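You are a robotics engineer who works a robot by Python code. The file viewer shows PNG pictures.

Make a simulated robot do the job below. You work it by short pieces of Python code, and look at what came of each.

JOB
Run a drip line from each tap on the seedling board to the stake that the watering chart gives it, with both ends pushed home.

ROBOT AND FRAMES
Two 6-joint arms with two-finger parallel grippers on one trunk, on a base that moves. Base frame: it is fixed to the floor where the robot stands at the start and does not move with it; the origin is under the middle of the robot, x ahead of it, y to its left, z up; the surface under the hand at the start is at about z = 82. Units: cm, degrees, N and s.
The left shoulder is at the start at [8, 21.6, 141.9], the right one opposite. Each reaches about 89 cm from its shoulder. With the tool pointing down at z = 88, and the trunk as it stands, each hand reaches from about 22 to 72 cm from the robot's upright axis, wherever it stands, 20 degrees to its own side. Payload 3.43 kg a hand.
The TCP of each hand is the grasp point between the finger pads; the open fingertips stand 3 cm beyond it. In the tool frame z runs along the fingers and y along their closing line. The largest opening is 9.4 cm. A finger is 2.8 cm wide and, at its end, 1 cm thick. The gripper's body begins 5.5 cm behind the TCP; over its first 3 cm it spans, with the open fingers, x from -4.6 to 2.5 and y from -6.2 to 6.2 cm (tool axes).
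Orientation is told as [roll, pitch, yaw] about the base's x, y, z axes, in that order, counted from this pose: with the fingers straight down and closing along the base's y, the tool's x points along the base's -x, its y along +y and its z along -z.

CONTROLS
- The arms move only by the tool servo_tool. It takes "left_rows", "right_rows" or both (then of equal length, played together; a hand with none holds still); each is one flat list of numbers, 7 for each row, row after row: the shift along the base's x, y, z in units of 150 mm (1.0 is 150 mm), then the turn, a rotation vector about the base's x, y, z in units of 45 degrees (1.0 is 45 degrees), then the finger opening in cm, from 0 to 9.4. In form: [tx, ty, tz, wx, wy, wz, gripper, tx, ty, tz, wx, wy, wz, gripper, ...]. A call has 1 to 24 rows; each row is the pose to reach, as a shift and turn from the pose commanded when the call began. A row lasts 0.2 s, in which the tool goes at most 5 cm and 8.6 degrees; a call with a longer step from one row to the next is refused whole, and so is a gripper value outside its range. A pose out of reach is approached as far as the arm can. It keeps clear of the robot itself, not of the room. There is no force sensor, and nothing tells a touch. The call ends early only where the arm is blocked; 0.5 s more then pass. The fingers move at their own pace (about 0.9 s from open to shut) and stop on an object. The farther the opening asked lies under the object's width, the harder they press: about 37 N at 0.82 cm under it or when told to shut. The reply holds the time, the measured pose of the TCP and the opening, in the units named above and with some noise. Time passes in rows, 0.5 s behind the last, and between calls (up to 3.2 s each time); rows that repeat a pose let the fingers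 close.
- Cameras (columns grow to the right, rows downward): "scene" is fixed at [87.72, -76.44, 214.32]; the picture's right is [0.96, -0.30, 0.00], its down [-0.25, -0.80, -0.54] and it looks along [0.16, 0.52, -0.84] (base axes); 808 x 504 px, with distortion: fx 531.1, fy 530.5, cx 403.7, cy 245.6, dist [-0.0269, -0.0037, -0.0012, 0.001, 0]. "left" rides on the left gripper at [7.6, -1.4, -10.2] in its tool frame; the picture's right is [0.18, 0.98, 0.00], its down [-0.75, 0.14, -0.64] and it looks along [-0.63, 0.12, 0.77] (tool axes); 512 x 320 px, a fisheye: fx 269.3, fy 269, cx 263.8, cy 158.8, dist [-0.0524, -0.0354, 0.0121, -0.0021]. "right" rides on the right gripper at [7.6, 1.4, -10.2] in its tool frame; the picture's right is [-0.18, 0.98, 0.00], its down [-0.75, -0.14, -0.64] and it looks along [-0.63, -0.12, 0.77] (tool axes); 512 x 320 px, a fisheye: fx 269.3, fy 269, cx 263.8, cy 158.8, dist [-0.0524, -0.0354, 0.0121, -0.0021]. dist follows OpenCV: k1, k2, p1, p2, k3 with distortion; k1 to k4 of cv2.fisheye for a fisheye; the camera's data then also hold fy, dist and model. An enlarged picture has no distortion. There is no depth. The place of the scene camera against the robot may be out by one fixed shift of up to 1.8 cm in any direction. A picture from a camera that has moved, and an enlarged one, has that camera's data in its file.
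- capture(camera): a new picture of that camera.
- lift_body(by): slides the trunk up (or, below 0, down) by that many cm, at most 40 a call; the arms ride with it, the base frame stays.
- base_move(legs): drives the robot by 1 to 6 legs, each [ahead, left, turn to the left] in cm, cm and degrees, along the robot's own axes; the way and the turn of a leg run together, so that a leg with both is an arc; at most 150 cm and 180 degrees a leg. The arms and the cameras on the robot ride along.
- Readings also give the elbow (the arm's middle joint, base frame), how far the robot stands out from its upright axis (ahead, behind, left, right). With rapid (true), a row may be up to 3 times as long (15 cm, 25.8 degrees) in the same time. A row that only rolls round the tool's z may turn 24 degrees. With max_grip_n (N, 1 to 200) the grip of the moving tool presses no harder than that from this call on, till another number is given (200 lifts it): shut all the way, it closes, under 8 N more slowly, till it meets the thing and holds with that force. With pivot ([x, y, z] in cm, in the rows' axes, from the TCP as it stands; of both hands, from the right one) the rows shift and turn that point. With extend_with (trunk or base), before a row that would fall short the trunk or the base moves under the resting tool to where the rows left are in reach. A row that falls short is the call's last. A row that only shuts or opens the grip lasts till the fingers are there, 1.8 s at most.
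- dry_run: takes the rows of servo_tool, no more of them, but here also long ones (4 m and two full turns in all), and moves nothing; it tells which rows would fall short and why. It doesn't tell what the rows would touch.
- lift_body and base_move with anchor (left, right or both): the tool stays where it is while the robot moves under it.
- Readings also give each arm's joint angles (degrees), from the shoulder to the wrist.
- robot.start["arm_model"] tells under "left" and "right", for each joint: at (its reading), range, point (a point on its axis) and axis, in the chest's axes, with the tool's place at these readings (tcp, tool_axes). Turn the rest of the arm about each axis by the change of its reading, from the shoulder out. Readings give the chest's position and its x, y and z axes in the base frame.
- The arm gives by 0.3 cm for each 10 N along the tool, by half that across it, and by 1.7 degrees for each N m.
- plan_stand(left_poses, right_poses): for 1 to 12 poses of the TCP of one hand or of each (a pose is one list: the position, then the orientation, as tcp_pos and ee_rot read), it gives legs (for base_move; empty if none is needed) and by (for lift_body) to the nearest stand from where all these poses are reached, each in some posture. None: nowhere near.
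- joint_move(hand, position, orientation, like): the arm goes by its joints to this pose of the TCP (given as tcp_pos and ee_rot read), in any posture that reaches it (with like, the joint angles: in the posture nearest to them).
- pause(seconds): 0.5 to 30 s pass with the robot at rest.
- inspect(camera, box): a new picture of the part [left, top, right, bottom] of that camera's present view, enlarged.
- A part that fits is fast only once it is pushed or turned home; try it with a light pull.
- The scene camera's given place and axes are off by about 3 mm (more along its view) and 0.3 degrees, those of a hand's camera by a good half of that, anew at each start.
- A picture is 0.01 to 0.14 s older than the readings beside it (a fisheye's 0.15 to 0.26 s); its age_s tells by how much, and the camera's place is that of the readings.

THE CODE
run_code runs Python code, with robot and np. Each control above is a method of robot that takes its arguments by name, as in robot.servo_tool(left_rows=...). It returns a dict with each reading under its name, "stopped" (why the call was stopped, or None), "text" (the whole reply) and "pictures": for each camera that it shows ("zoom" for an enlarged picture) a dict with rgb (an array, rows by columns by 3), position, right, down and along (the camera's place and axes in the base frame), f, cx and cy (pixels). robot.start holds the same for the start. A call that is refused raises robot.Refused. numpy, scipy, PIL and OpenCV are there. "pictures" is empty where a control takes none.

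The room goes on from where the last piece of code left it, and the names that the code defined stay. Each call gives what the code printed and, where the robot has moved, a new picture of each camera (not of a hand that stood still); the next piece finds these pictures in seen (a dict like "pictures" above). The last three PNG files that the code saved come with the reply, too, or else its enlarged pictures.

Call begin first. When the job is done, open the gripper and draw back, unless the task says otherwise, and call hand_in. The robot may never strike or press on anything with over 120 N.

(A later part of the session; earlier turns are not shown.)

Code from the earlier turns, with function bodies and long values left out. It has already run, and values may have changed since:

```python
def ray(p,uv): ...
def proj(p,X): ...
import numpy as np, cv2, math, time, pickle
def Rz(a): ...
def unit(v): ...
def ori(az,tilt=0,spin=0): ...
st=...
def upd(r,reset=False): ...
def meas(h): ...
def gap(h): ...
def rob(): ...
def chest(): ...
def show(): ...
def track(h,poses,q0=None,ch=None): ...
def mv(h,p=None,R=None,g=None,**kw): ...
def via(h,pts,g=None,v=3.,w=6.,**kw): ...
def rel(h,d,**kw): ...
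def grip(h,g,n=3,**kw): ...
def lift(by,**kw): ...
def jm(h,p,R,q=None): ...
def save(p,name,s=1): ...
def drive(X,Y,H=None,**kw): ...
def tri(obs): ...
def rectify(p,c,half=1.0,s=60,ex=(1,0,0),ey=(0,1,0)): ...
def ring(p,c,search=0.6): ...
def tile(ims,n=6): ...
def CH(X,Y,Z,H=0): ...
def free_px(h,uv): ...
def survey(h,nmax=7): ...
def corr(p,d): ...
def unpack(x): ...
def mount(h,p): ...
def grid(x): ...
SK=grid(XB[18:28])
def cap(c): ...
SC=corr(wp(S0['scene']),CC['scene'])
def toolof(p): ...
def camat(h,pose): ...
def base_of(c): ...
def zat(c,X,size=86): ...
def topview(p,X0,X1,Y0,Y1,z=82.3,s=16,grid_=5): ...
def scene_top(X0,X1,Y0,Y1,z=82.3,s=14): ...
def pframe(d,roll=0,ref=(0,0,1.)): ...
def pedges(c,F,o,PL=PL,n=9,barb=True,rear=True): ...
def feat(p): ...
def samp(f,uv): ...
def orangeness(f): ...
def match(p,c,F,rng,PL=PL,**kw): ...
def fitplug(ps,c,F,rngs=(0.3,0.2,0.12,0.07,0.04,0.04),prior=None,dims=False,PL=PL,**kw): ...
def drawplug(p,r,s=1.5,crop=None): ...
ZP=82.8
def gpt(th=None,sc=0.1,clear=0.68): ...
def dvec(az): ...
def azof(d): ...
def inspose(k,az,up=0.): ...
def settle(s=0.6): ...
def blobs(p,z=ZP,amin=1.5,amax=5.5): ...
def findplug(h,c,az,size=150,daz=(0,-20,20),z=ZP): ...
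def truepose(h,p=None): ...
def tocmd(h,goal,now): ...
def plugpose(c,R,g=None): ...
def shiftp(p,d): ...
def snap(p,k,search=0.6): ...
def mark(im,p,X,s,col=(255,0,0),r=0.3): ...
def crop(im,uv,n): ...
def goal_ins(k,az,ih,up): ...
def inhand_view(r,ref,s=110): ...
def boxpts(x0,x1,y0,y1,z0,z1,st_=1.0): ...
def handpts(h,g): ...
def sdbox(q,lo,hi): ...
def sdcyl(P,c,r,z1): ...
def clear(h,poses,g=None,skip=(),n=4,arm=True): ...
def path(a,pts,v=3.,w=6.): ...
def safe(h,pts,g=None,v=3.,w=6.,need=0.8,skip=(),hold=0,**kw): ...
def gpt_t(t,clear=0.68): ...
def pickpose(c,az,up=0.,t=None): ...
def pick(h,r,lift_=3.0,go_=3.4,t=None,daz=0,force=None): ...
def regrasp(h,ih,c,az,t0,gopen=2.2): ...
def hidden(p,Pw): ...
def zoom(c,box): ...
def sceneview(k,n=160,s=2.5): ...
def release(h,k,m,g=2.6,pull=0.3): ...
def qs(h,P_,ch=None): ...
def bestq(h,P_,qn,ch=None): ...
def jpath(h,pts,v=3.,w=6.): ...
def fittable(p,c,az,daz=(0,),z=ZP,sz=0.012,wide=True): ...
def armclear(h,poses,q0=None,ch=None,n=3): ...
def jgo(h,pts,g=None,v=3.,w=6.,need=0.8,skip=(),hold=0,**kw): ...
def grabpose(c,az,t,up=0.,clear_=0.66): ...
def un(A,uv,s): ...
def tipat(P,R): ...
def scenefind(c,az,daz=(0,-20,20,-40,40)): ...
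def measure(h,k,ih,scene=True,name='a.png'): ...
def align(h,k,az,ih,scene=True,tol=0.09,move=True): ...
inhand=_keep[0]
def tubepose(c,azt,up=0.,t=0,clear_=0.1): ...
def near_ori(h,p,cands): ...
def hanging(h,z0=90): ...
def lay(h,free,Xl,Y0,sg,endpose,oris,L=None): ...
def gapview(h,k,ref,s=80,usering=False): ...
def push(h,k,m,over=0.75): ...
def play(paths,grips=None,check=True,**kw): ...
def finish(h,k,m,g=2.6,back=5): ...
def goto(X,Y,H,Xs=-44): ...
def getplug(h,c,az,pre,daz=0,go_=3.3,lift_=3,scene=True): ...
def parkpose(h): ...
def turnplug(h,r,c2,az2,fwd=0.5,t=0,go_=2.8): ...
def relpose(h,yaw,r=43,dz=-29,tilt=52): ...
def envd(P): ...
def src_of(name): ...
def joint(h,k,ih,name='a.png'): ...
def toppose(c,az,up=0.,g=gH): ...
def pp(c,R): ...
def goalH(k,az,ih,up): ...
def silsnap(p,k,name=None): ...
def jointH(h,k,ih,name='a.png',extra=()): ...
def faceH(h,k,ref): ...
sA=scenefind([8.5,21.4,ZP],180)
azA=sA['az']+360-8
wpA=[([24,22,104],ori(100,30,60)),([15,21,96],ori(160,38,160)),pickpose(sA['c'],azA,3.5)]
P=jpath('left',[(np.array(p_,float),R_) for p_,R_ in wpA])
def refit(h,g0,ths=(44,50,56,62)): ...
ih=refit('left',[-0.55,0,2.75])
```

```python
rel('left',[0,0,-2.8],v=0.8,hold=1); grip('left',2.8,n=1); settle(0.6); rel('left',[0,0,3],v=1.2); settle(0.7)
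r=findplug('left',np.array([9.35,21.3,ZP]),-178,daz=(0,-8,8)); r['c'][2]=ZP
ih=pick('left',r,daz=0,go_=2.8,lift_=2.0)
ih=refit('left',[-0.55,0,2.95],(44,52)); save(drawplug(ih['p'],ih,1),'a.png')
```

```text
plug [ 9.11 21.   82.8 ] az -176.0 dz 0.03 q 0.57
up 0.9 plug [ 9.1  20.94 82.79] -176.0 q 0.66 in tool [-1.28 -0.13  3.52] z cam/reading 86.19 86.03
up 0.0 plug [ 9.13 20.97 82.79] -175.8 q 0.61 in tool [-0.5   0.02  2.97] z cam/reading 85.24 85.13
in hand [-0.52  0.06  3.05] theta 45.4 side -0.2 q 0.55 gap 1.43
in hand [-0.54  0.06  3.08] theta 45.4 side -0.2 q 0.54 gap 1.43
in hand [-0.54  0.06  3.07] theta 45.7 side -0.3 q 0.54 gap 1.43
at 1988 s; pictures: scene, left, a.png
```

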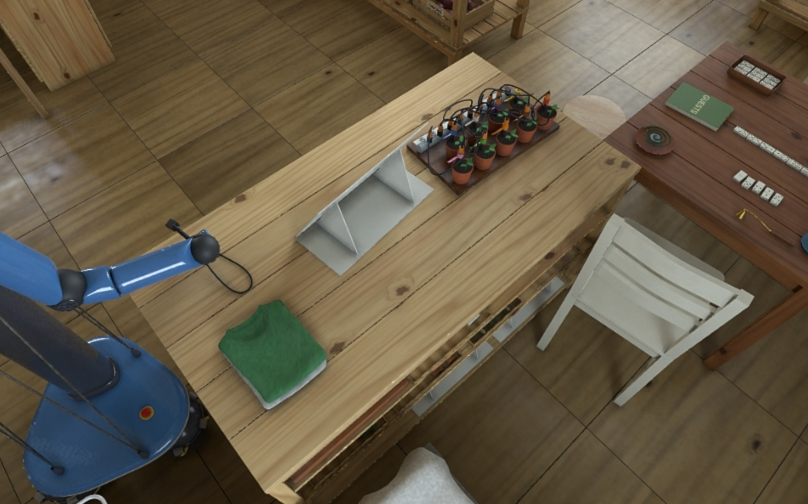

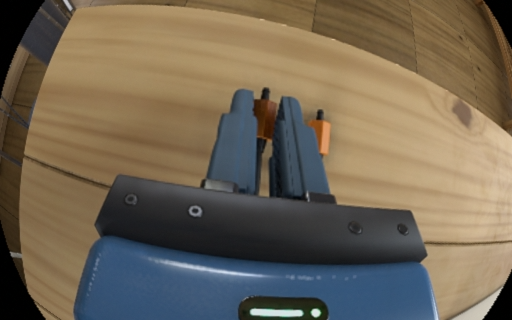

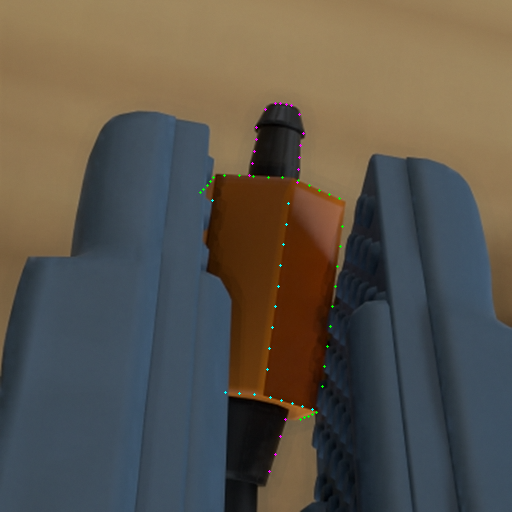

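```python
jgo('left',[([20,22,98],ori(150,42,160))],v=1.8,w=5)
lift(149-chest()[0][2]); settle(); upd(st.r,True)
wp_=[(np.array([30,27,120.]),ori(90,58,135)),(np.array([40,31,138.]),ori(62,75,125))]
print([qs('left',w) for w in wp_])
jgo('left',wp_,v=2,w=5); settle(1.5); show()
```

```text
[[[77, -3, 135, -25, -79, -114]], [[79, 19, 137, 1, -81, -126]]]
t 1999.2 robot [  3.22 -33.84 -15.5 ] chest [  3.2  -33.58 148.64] stopped None
  left [ 40.02  30.79 137.97] z [ 0.45  0.85 -0.26] x [-0.66  0.52  0.55] gap 1.43 q [  78.4   19.5    0.   137.2    0.9  -82.  -125.3] err [ 0.02 -0.21 -0.03] 0.36
  right [ 44.57 -90.07 180.8 ] z [ 0.69 -0.59  0.43] x [ 0.32 -0.28 -0.9 ] gap 2.65 q [ 25.3  70.5   0.  120.2   0.2 -75.4   0. ] err [-0.    0.01  0.01] 0.0
at 1999 s; pictures: scene, right, left
```

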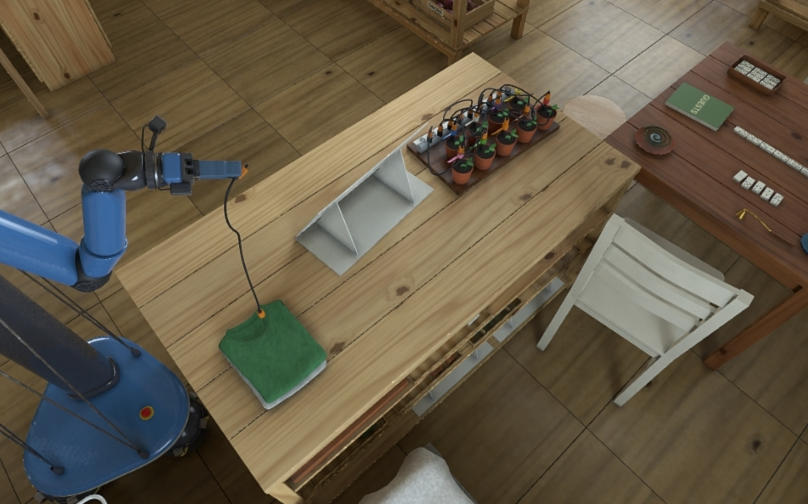

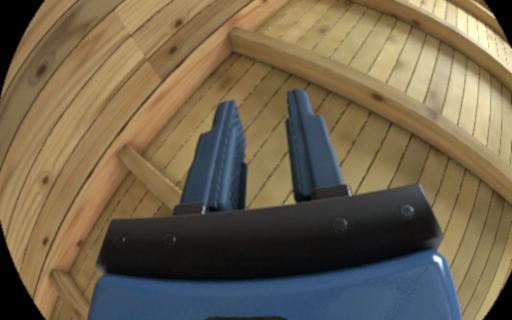

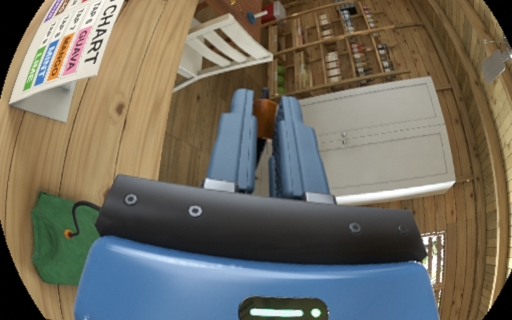

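```python
p=cap('left'); X,res_=tri([(p,(67,233)),(SC,(261,314))]); tp,tR=meas('left'); off=X-tp; print(X,res_,off); az_off=azof(tR[:,2])
assert X[2]>90
jgo('left',[(relpose('left',60,54,-9,75)[0],ori(45,75,125))],v=2,w=5)
drive(-44,-33.5); settle(1); upd(st.r,True)
jgo('left',[(relpose('left',20,54,-9,75)[0],ori(5,75,125)),(relpose('left',-20,54,-9,75)[0],ori(-35,75,125))],v=2,w=5)
drive(-44,20); settle(1); upd(st.r,True)
tp,tR=meas('left'); fr=tp+Rz(azof(tR[:,2])-az_off)@off; print('free',fr); assert fr[0]<17
jgo('right',[relpose('right',-35,57,0,85),relpose('right',-55,48,-25,55)])
drive(-44,127); drive(rob()[0],rob()[1],-20); drive(-37.5,129); settle(1); upd(st.r,True)
lift(141-chest()[0][2]); settle(1.5); upd(st.r,True)
tp,tR=meas('left'); free=tp+Rz(azof(tR[:,2])-az_off)@off; p=cap('left'); print(rob(),tp,free,proj(SC,free),proj(p,free))
```

```text
[45.99 23.56 94.04] [0.06, 0.06] [  5.97  -7.22 -43.93]
free [ 6.67  2.58 95.75]
[-37.47 128.93 -19.9 ] [ 18.92 112.05 132.2 ] [ 10.6  107.74  88.27] [414.19 101.32] [ 67.18 235.42]
at 2041 s; pictures: scene, right, left
```

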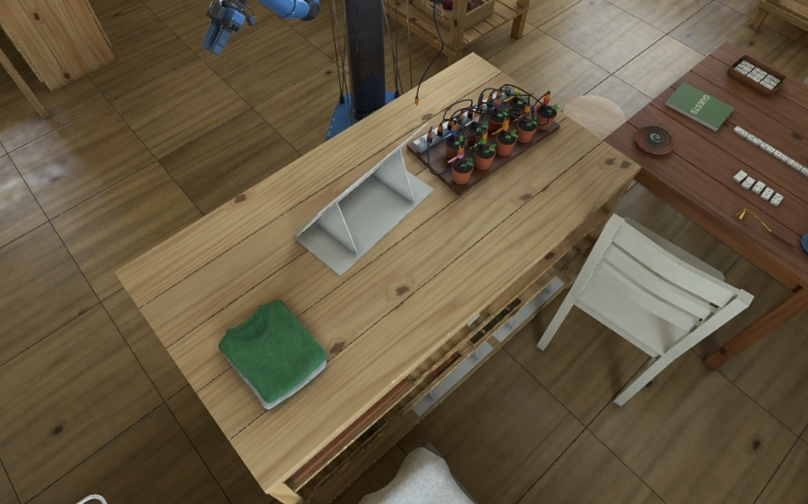

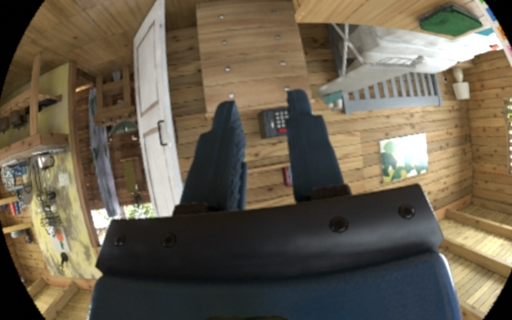

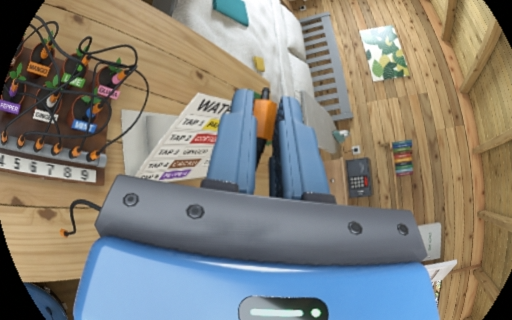

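```python
p=cap('left'); X,res_=tri([(p,(65,234)),(SC,(417,101))]); print(X,res_)
pts=lay('left',X if res_[0]<0.6 else free,10.5,87.5,1,plugpose([14.5,134.4,94],ori(-3,45)),[ori(-40,70,120),ori(-30,64,105),ori(-18,56,75),ori(-6,48,30)])
pts[-2]=(pts[-2][0]+[0,0,2],pts[-2][1])
print([qs('left',P_) for P_ in pts])
jgo('left',[pts[0]],v=1.8); settle(2)
jgo('left',pts[1:],v=1.8); settle(0.7)
ih=inhand('left',prev=ih,sth=0.03)
save(zoom('scene',[340,20,590,190]),'a.png')
for a in (-20,-12,-3): print(a,clear('left',inspose('t1',a),2.6,skip=[('finger','t1')],n=3),qs('left',inspose('t1',a)))
```

```text
[ 11.06 108.37  88.43] [0.19, 0.19]
[[[-39, 38, 99, -20, -64, -110]], [[-39, 36, 98, -21, -61, -109]], [[-33, 23, 118, -13, -72, -111]], [[-27, 8, 133, -16, -79, -94]], [[-17, -11, 138, -16, -74, -60]], [[-11, -19, 127, -20, -65, -3]], [[-9, -20, 124, -20, -64, 28]]]
in hand [-0.53  0.05  3.06] theta 45.9 side 0.7 q 0.5 gap 1.41
-20 [('finger', 't2+', 1.3, 0), ('finger', 'pipe', 1.53, 0), ('finger', 't2', 1.79, 0)] [[13, -2, 99, 11, -54, -16]]
-12 [('finger', 't2+', 1.34, 0), ('finger', 'pipe', 1.53, 0), ('finger', 't2', 1.64, 0)] [[9, -2, 100, 1, -53, -1]]
-3 [('finger', 't2+', 1.36, 0), ('finger', 't2', 1.44, 0), ('finger', 'pipe', 1.53, 0)] [[5, -2, 99, -11, -54, 15]]
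at 2058 s; pictures: scene, left, a.png
```

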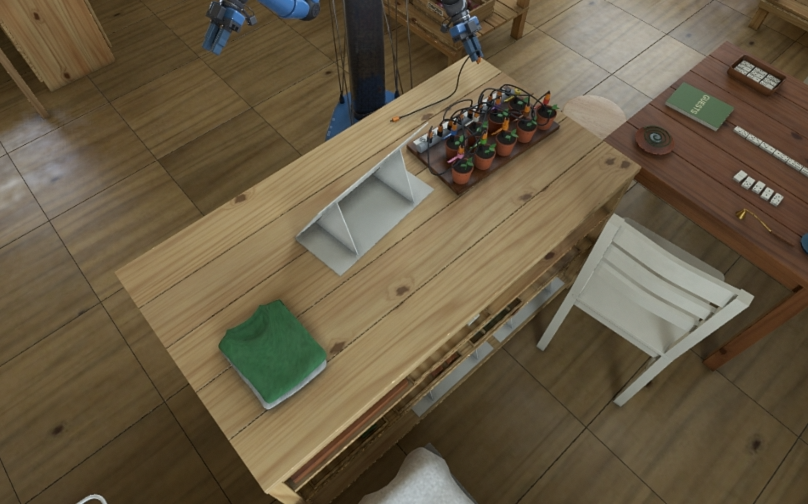

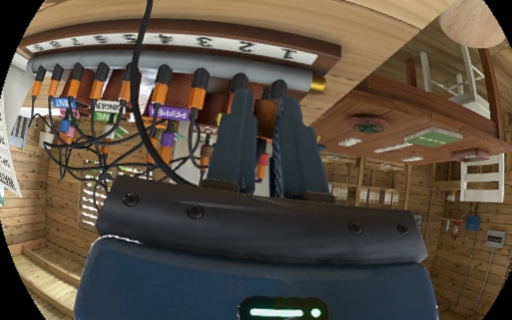

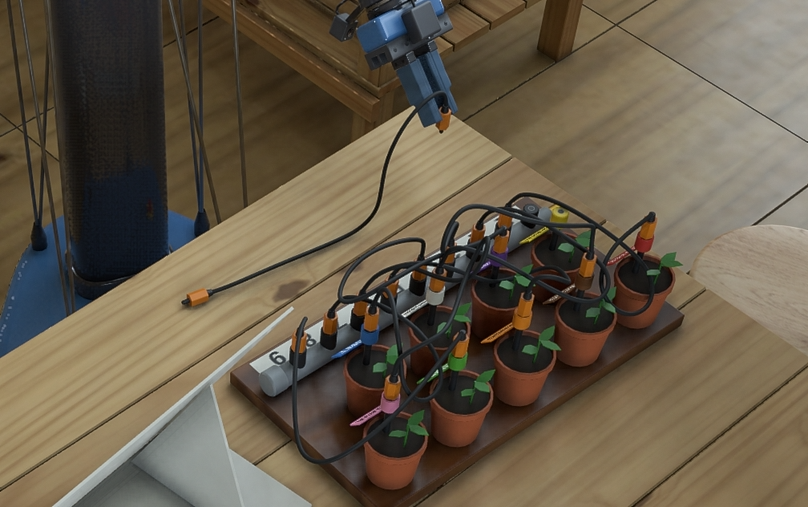

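```python
Rb=ori(-3,45)
jgo('left',[plugpose([21.5,136.6,93],Rb),inspose('t1',-3,2.5)],v=1.5,need=0.6); settle(0.8)
ih=inhand('left',prev=ih); m=align('left','t1',-3,ih)
save(zoom('scene',[360,30,590,180]),'b.png')
```

```text
in hand [-0.54  0.05  3.09] theta 46.0 side 0.9 q 0.53 gap 1.41
tip [0.08 0.08 0.34] lean [-0.1  0. ] q 0.59 ring 0.91 | scene [-0.23  0.01  0.05] q 0.49 -> e [-0.11  0.09  0.38]
tip [0.27 0.11 0.23] lean [-0.1  0. ] q 0.59 ring 0.91 | scene [-0.31  0.02  0.07] q 0.45 -> e [0.02 0.12 0.29]
tip [0.23 0.03 0.36] lean [-0.1  0. ] q 0.60 ring 0.91 | scene [-0.17  0.01  0.03] q 0.49 -> e [0.09 0.04 0.38]
at 2070 s; pictures: scene, left, a.png, b.png
```

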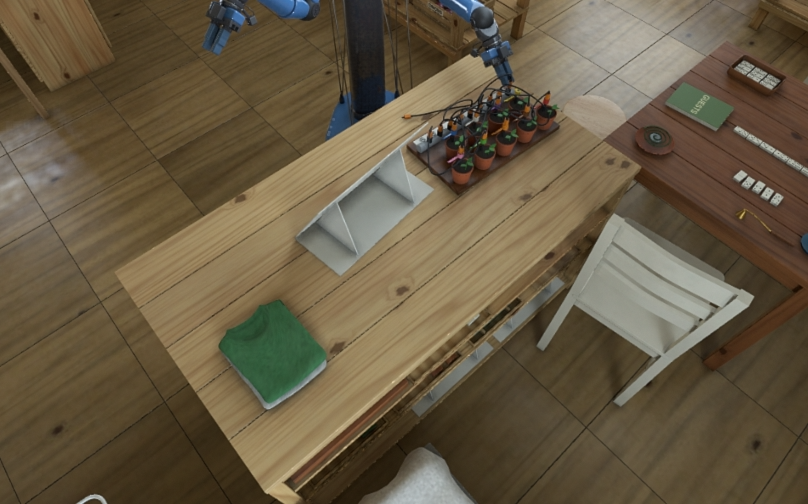

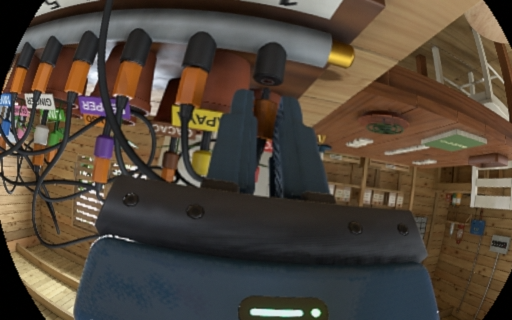

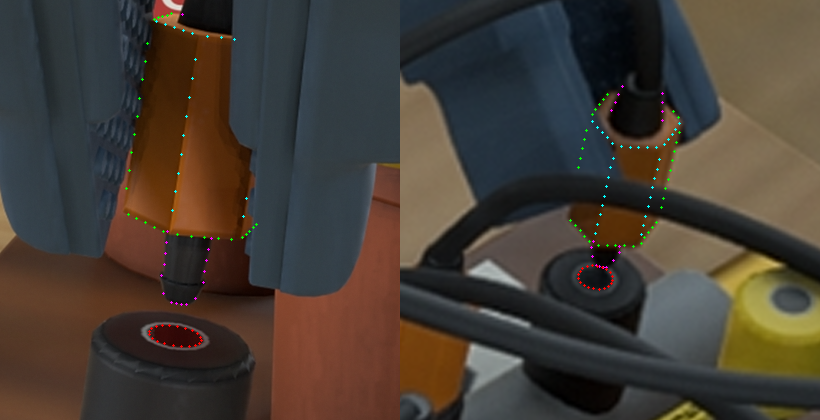

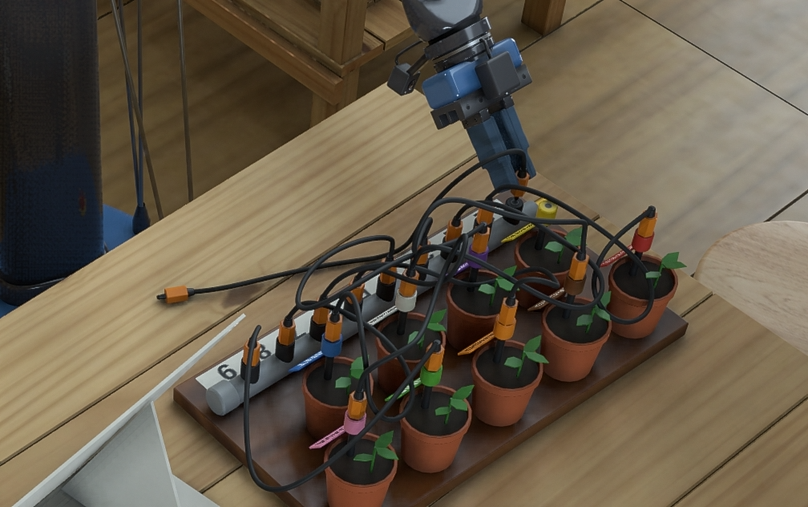

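```python
m=joint('left','t1',ih)
for i in range(3):
    e=m['e']
    if np.hypot(*e[:2])<0.09: break
    rel('left',[-0.8*e[0],-0.8*e[1],0.38-e[2]],hold=2); settle(0.5); m=joint('left','t1',m)
finish('left','t1',m)
rel('left',[-3,2,3],v=1.5); rel('left',[-2,2,5]); settle(0.7)
save(scene_top(-2,32,90,146,s=14),'a.png')
```

```text
rings 0.90 0.69 shift [-0.    0.02  0.02] g [-0.47  0.04  2.95] theta 45.8 lean [0.1 0. ] q 0.42 e [0.1  0.02 0.4 ]
rings 0.89 0.73 shift [-0.    0.02  0.03] g [-0.52  0.05  3.06] theta 45.9 lean [0.  0.1] q 0.46 e [-0.03 -0.    0.38]
face 0.51 lag 0.28 gap 1.41 ring 0.65 | face -0.16 lag 0.64 gap 1.40 | face -0.01 lag -0.21 gap 1.40 | face 0.01 lag 0.10 gap 2.61 |
at 2090 s; pictures: scene, left, b.png, a.png
```

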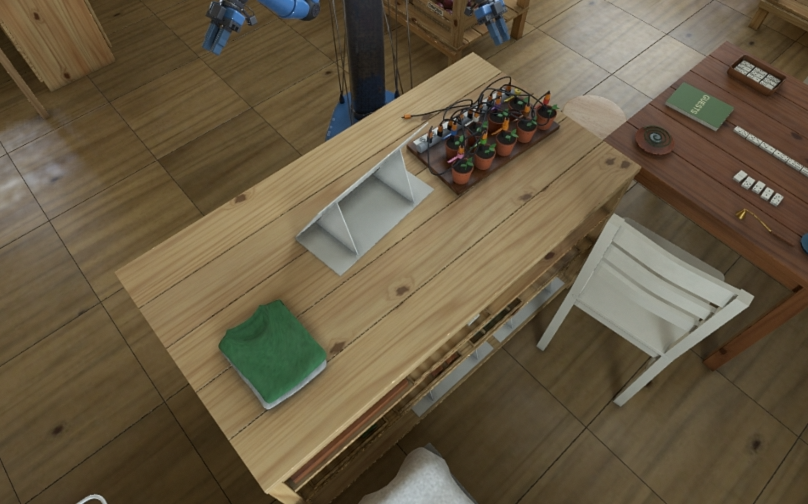

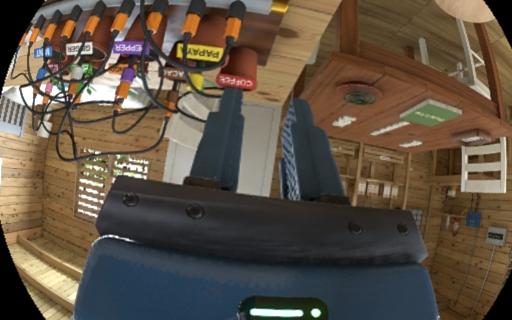

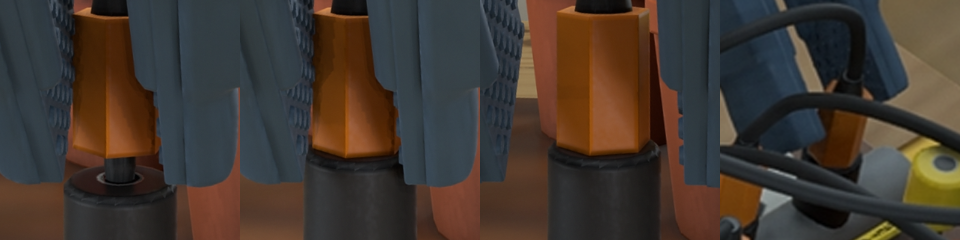

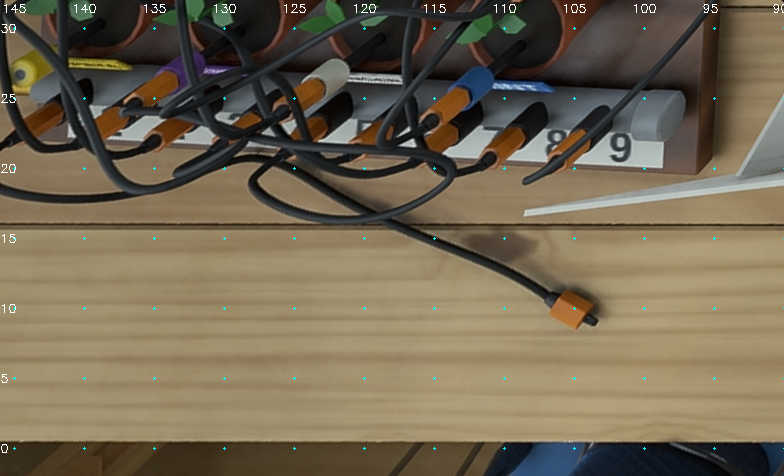

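```python
lift(138-chest()[0][2]); settle(1); upd(st.r,True)
s=scenefind([10.1,105,ZP],-120); dz_=max(0,-108-s['az'])
print(qs('left',pickpose(s['c'],s['az']+dz_)))
ih=getplug('left',s['c'],s['az'],[([14,135,104],ori(-30,42)),([9,113,100],ori(-80,38,-150))],daz=dz_,go_=3.1,scene=False)
ih=refit('left',[-0.55,0,2.95],(44,52)); save(drawplug(ih['p'],ih,1),'a.png')
for a in (-80,-60,-45,-30,-10): print(a,clear('left',inspose('yellow',a),2.6,skip=[('finger','yellow')],n=3),qs('left',inspose('yellow',a)))
```

```text
scene plug [ 10.33 104.89  82.8 ] -121.0 dz -0.04 q 0.7
[[-15, 18, 71, 44, -77, 101]]
plug [ 10.29 104.99  82.79] az -119.2 dz 0.03 q 0.47
up 0.9 plug [ 10.25 104.93  82.79] -119.2 q 0.5 in tool [-1.12 -0.01  3.57] z cam/reading 86.1 86.22
up 0.0 plug [ 10.19 104.94  82.78] -119.1 q 0.48 in tool [-0.57  0.03  3.02] z cam/reading 85.32 85.4
in hand [-0.59  0.04  3.18] theta 44.7 side -0.6 q 0.57 gap 1.44
in hand [-0.59  0.03  3.19] theta 44.5 side -0.5 q 0.58 gap 1.44
in hand [-0.58  0.04  3.17] theta 44.5 side -0.6 q 0.57 gap 1.44
-80 [('finger', 'yellowpot', 2.0, 0), ('finger', 'redpot', 3.2, 0), ('finger', 'brownpot', 4.61, 0)] [[23, 32, 70, 45, -93, -77]]
-60 [('finger', 'yellowpot', 2.0, 0), ('finger', 'redpot', 3.77, 0), ('finger', 't2+', 4.61, 0)] [[20, 22, 85, 38, -83, -57]]
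-45 [('finger', 'yellowpot', 2.0, 0), ('finger', 'redpot', 4.28, 0), ('finger', 't2+', 4.69, 0)] [[17, 17, 93, 29, -76, -40]]
-30 [('finger', 'yellowpot', 2.0, 0), ('finger', 'redpot', 4.72, 0), ('finger', 't2+', 4.93, 0)] [[12, 13, 99, 17, -70, -22]]
-10 [('finger', 'yellowpot', 2.03, 0), ('finger', 'purplepot', 5.04, 0), ('finger', 'redpot', 5.27, 0)] [[4, 12, 100, -4, -68, 6]]
at 2105 s; pictures: scene, right, left, a.png
```

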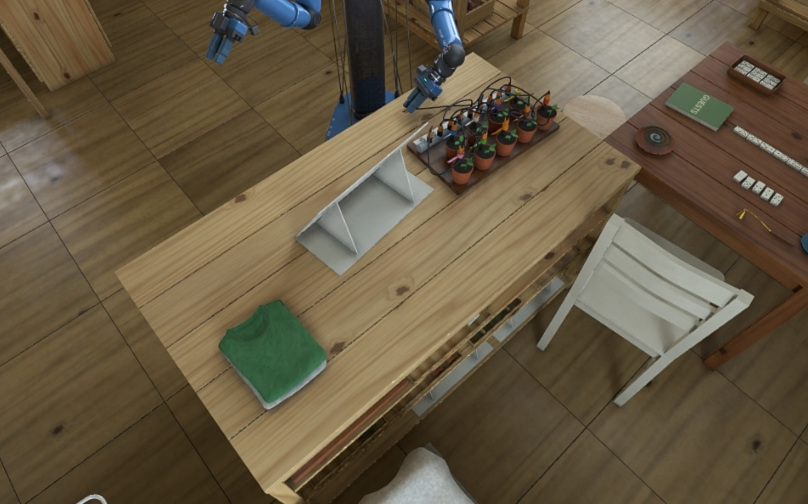

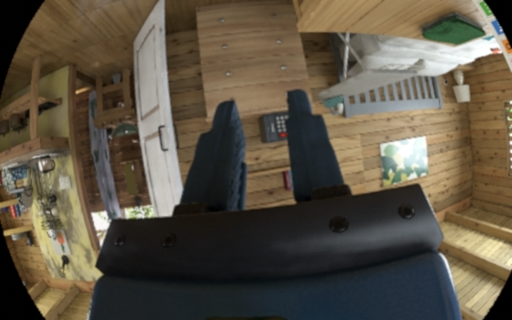

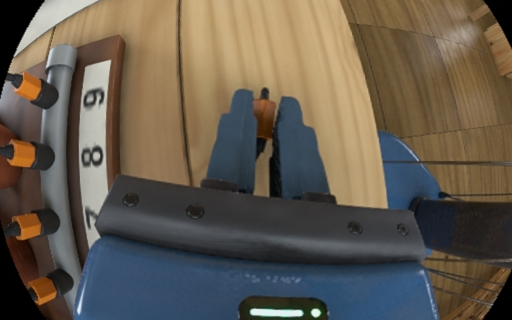

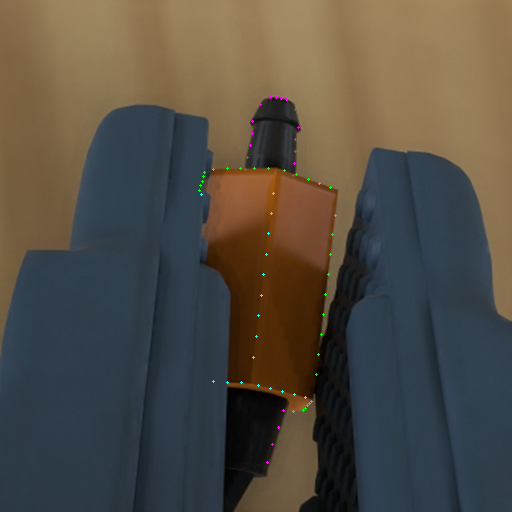

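```python
Ra=st.cmd['left'][1]
jgo('left',[plugpose([10,106,92],Ra),plugpose([13,113,104],ori(-35,45)),plugpose([20,124,113],ori(-35,45)),plugpose([29,132,112],ori(-55,45)),plugpose([34.5,132,106],ori(-72,45)),plugpose([34.6,131.8,101],ori(-72,45))],v=1.8,w=4.5); settle(1)
ih=inhand('left',prev=ih,sth=0.04)
save(zoom('scene',[440,30,600,160]),'a.png'); save(np.rot90(zoom('left',[170,0,370,140])['rgb'],2).copy(),'b.png',1.3)
```

```text
in hand [-0.61  0.03  3.23] theta 45.0 side -0.5 q 0.4 gap 1.44
at 2120 s; pictures: scene, left, a.png, b.png
```

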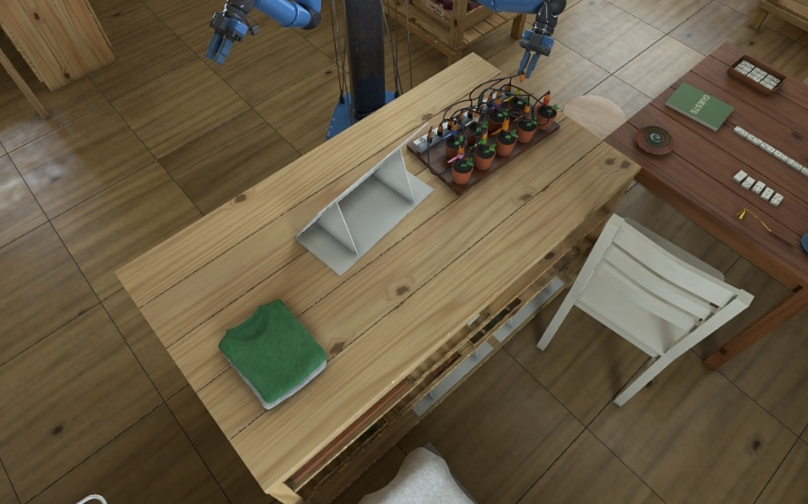

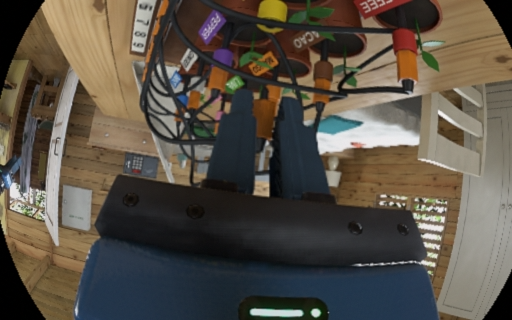

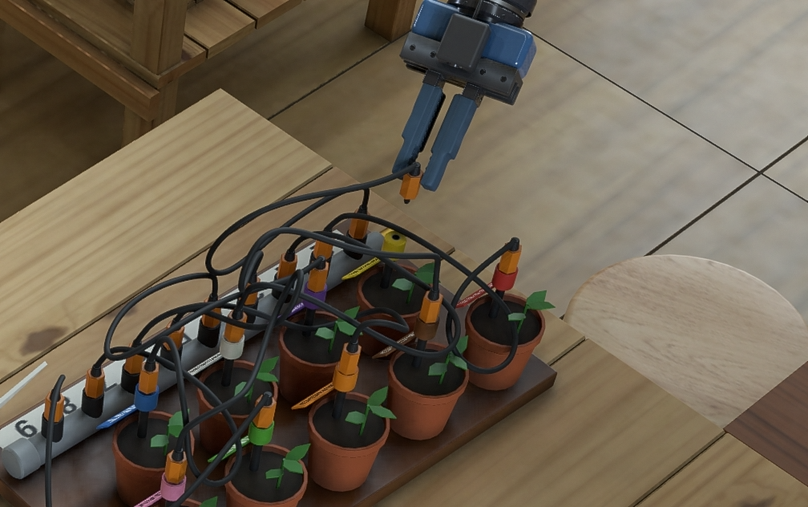

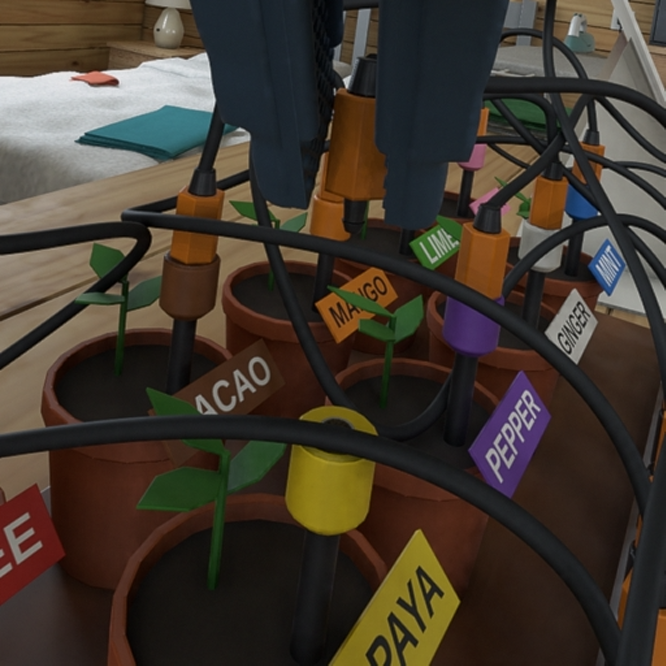

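```python
Zl=zoom('left',[170,0,370,140]); Zs=zoom('scene',[440,30,600,160])
def hit(uvl,curve):
    o=Zl['position']; d=ray(Zl,un(Zl,uvl,1.3))[0]; C=np.array(curve,float); best=None
    Cs=np.vstack([np.linspace(C[i],C[i+1],40) for i in range(len(C)-1)])
    for t in np.arange(8,25,0.05):
        X=o+d*t; e=np.linalg.norm(Cs-proj(Zs,X),axis=1).min()
        if best is None or e<best[0]: best=(e,X)
    return round(best[0],1),np.round(best[1]-SK['yellow'],2)
t2c=[(345,216),(365,216),(385,221),(405,229),(425,241),(450,259)]
for uv in ((230,428),(330,437),(420,463)): print('t2 line',hit(uv,t2c))
wh=[(320,236),(345,243),(375,255),(405,272),(430,290)]
for uv in ((250,230),(350,254),(450,290)): print('white line',hit(uv,wh))
a=Zs['rgb'].copy()
for c_ in t2c+wh: cv2.circle(a,c_,2,(255,0,0),-1)
save(a[150:350,270:530],'a.png',3)
```

```text
t2 line (np.float64(0.3), array([1.9 , 1.43, 0.06]))
t2 line (np.float64(0.2), array([-0.19,  0.84,  0.41]))
t2 line (np.float64(0.3), array([-2.03,  0.29,  0.3 ]))
white line (np.float64(0.2), array([ 5.69, -4.49,  1.79]))
white line (np.float64(0.2), array([ 2.36, -4.82,  1.9 ]))
white line (np.float64(0.1), array([-0.67, -5.23,  1.62]))
at 2120 s; pictures: a.png
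```

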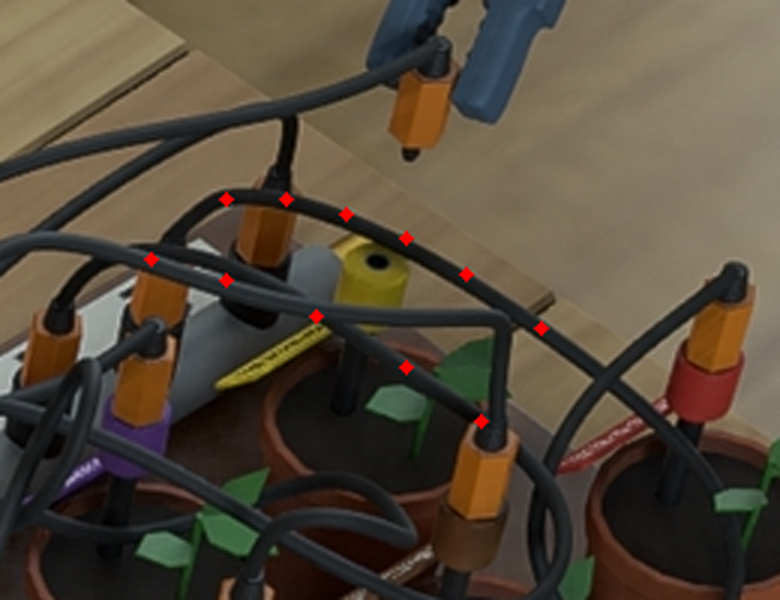

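```python
G=tocmd('left',goal_ins('yellow',-72,ih,1.75),truepose('left',ih['p'])); dv=dvec(-72)
safe('left',[(G[0]+dv*0.25+[0,0,1.0],G[1]),(G[0]+dv*0.25,G[1])],v=0.8,hold=2,need=0.4); settle(0.7)
m=joint('left','yellow',ih); m=joint('left','yellow',m)
```

```text
rings 0.37 0.88 shift [0.   0.02 0.02] g [-0.56  0.08  3.13] theta 44.3 lean [-1.4 -0.7] q 0.38 e [-0.32 -0.12  0.85]
rings 0.41 0.88 shift [0.   0.02 0.02] g [-0.56  0.08  3.13] theta 44.1 lean [-1.5 -0.9] q 0.39 e [-0.31 -0.13  0.85]
at 2122 s; pictures: scene, left, a.png
```

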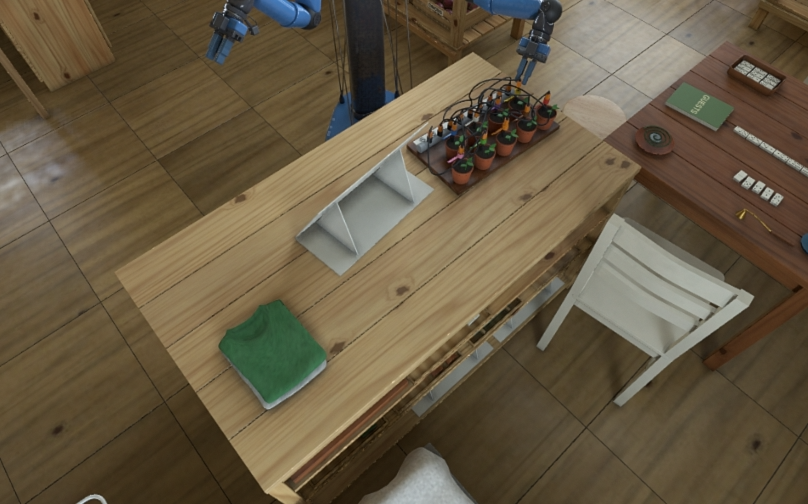

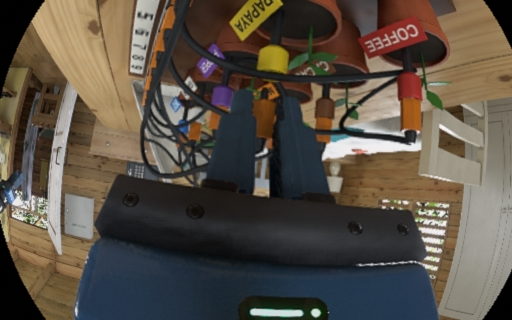

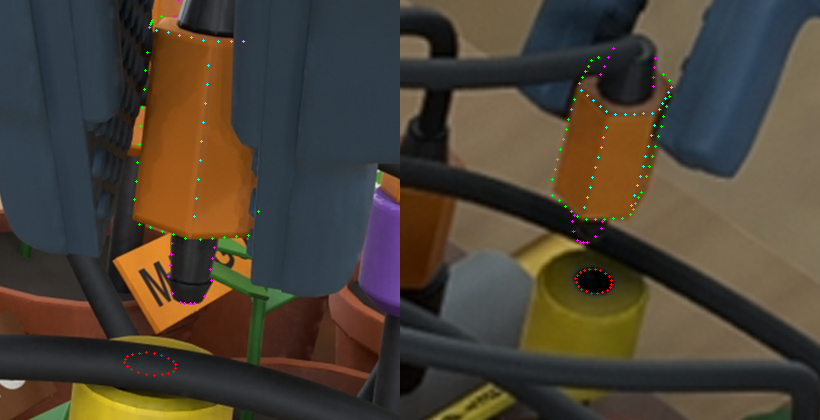

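```python
e=m['e']; p0=st.cmd['left'][0]-e   # command that puts the tip on the socket's centre
mv('left',p0+dv*0.15+[0,0,0.2],v=0.3,hold=2); settle(0.5); v1=sceneview('yellow')
mv('left',p0-dv*1.7+[0,0,0.17],v=0.25,hold=1); mv('left',p0-dv*1.7+[0,0,-0.4],v=0.3,hold=2); settle(0.5); v2=sceneview('yellow')
h2=np.rot90(zat('left',SK['yellow']+[0,0,0.5],92)['rgb'],2)
mv('left',p0-dv*1.5+[0,0,0.5],v=0.4,hold=1); mv('left',p0+[0,0,0.5],v=0.4,hold=2); settle(0.8); v3=sceneview('yellow')
h3=np.rot90(zat('left',SK['yellow']+[0,0,0.5],92)['rgb'],2)
save(tile([cv2.resize(np.ascontiguousarray(i),(330,330)) for i in (v1,v2,v3,h2,h3)],3),'a.png'); print(gap('left'))
```

```text
1.44
at 2130 s; pictures: scene, left, a.png
```

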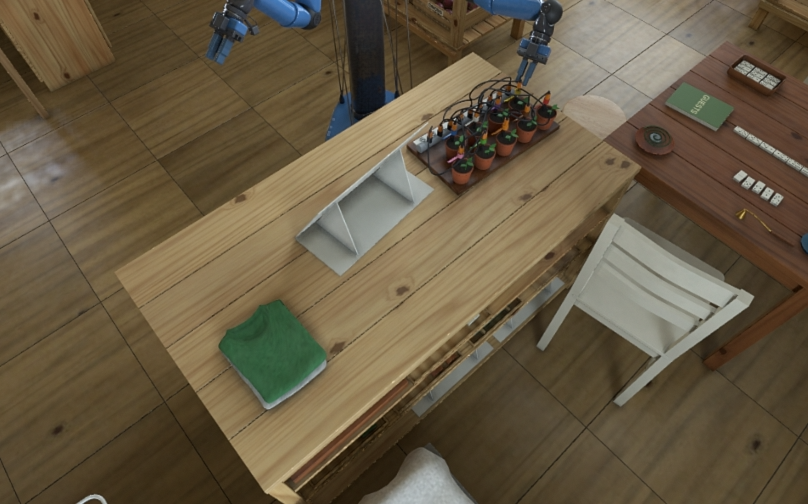

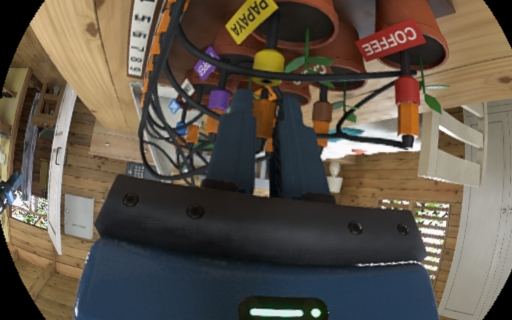

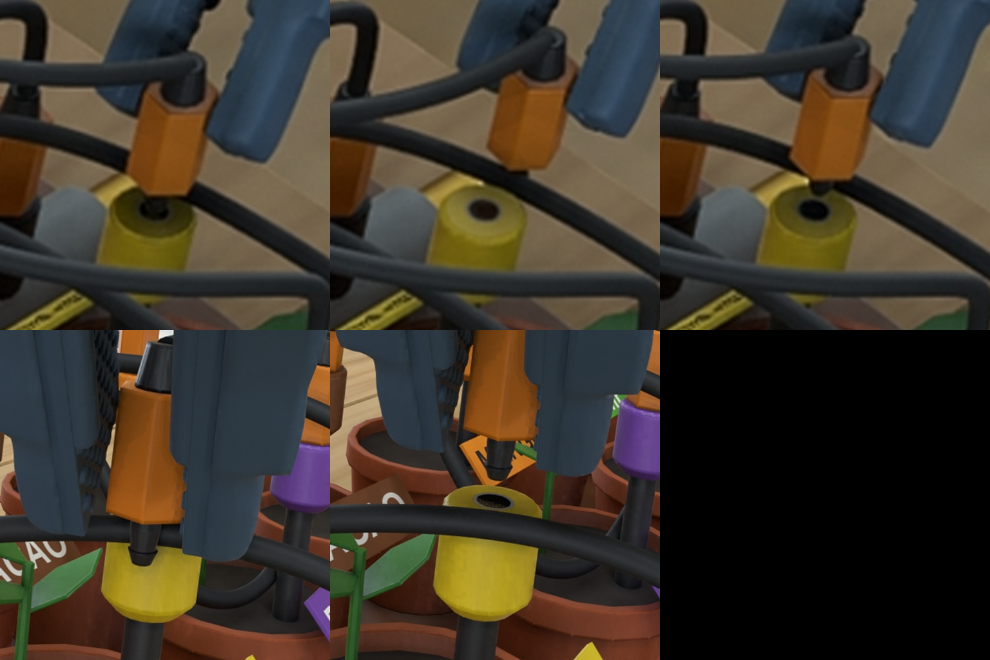

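```python
Zl=zat('left',SK['yellow']+[0,0,0.5],92); Zs=zat('scene',SK['yellow']+[0,0,0.5],84)
A_=np.linspace(0,2*np.pi,60)
a=Zl['rgb'].copy(); b=cv2.resize(Zs['rgb'],None,fx=3.3,fy=3.3,interpolation=cv2.INTER_CUBIC)
Zl2,sh,s_,_=snap(Zl,'yellow'); print(s_,sh)
for d_,z_,col in ((0.86,0.3,(255,0,0)),(1.2,0.0,(0,255,0)),(1.5,0.2,(0,160,255))):
    X=SK['yellow']-dv*d_+[0,0,z_]
    for t in (-1.5,1.5):
        Y=X+dvec(18)*t
        cv2.circle(a,tuple(int(x) for x in proj(Zl2,Y)),4,col,-1); cv2.circle(b,tuple(int(x) for x in (proj(Zs,Y)+.5)*3.3),4,col,-1)
save(np.hstack([np.rot90(a,2)[46:466,46:466],crop(b,(proj(Zs,SK['yellow']+[0,0,0.5])+.5)*3.3,210)]),'b.png')
m=joint('left','yellow',m); m=joint('left','yellow',m)
```

```text
0.8874896168708801 [ 0.01 -0.02  0.06]
rings 0.89 0.89 shift [0.   0.02 0.02] g [-0.53  0.03  3.08] theta 44.0 lean [-0.1 -0.6] q 0.44 e [-0.02  0.03  0.48]
rings 0.89 0.89 shift [0.   0.02 0.02] g [-0.53  0.03  3.07] theta 44.0 lean [-0.  -0.7] q 0.43 e [-0.02  0.03  0.48]
at 2130 s; pictures: b.png, a.png
```

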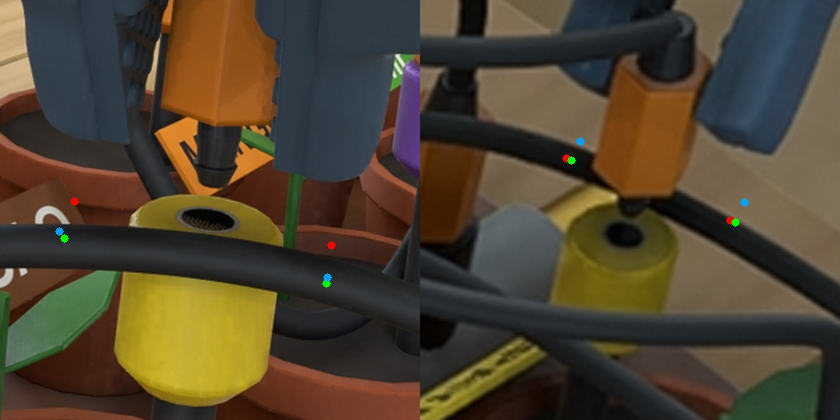

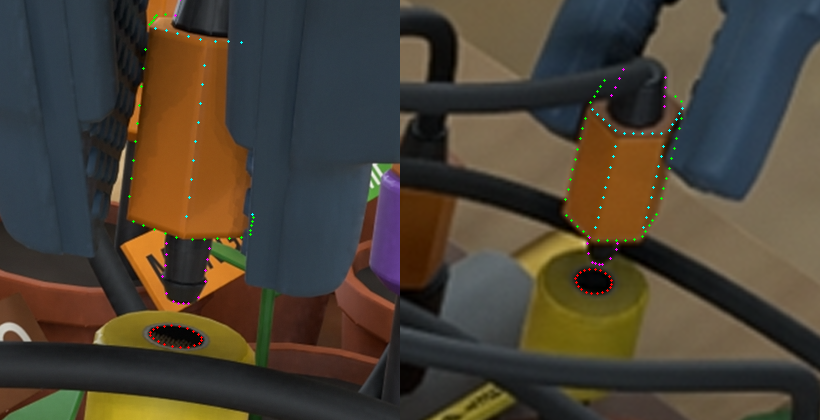

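```python
finish('left','yellow',m,back=0)
save(zat('scene',SK['yellow']+[0,0,1.5],84),'a.png')
```

```text
face 0.64 lag 0.29 gap 1.44 ring 0.67 | face -0.03 lag 0.76 gap 1.44 | face -0.01 lag -0.15 gap 1.44 | face -0.13 lag 0.02 gap 2.66 |
at 2139 s; pictures: scene, left, b.png, a.png
```

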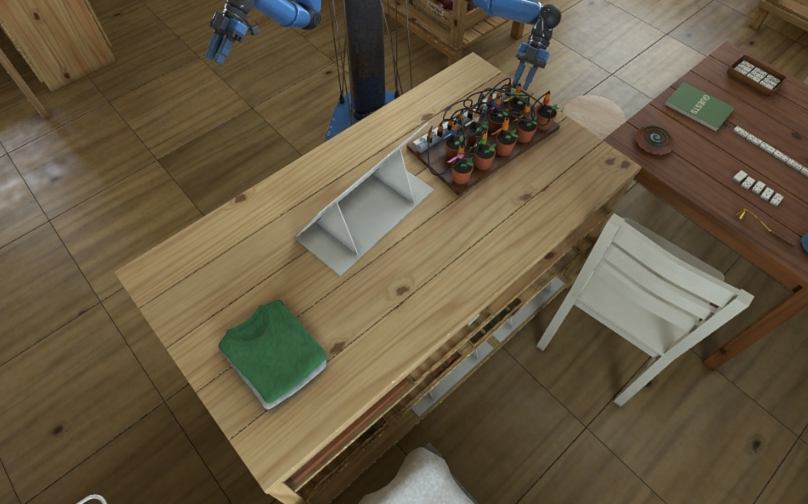

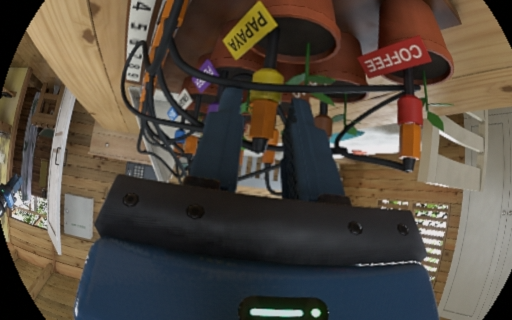

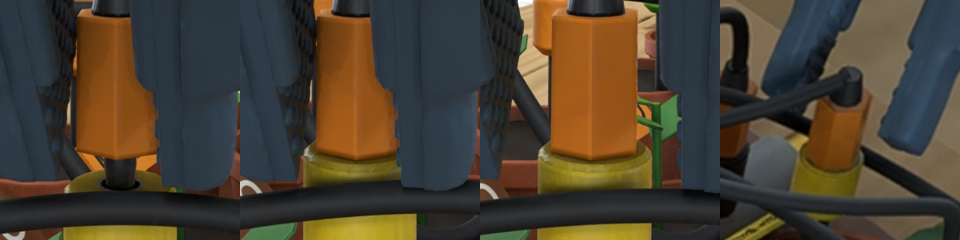

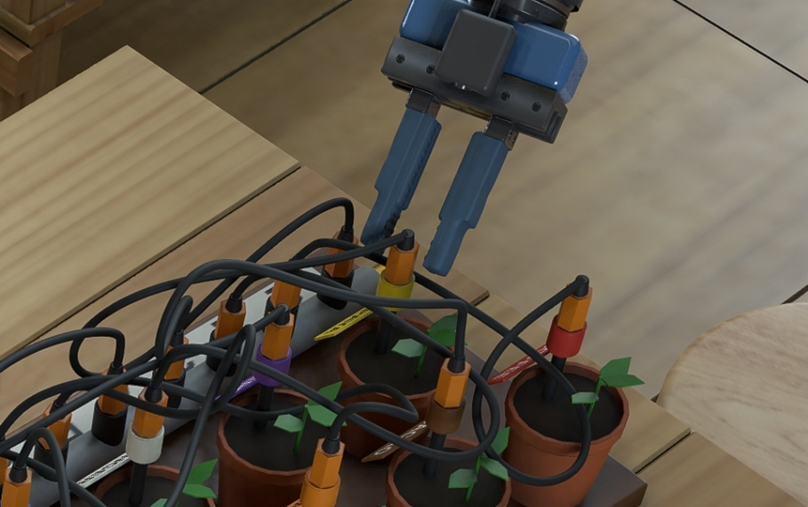

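```python
R=st.cmd['left'][1]; rel('left',-R[:,2]*4+[0,0,1.5],v=1.0); rel('left',[-1,3,7],v=1.5)
jgo('left',[([22,142,108],ori(-25,45)),([12,134,97],ori(-5,38))],g=7.0); settle(0.8)
def sideview(h,k,s=55,size=80):
    p=zat(h,SK[k]+[0,0,0.6],size); v=unit((SK[k]-p['position'])*[1,1,0]); ex=np.cross(v,[0,0,1.])
    im=rectify(p,SK[k]+[0,0,0.7],2.2,s,ex,[0,0,-1.])[0].copy(); cv2.putText(im,k,(4,18),cv2.FONT_HERSHEY_SIMPLEX,0.6,(255,255,255),2); return im
ims={}
for Y,ks_ in ((132,('t1','t2','t3')),(118.5,('t4','t5','t6'))):
    jgo('left',[([12,Y,94],ori(-5,40))],v=2); settle(0.7)
    for k in ks_: ims[k]=sideview('left',k)
jgo('left',[([11,107,94],ori(-20,40))],v=2); settle(0.7)
for k in ('t7','t8','t9'): ims[k]=sideview('left',k)
save(tile([ims['t%d'%i] for i in range(1,10)],5),'a.png')
```

```text
at 2153 s; pictures: scene, left, a.png
```

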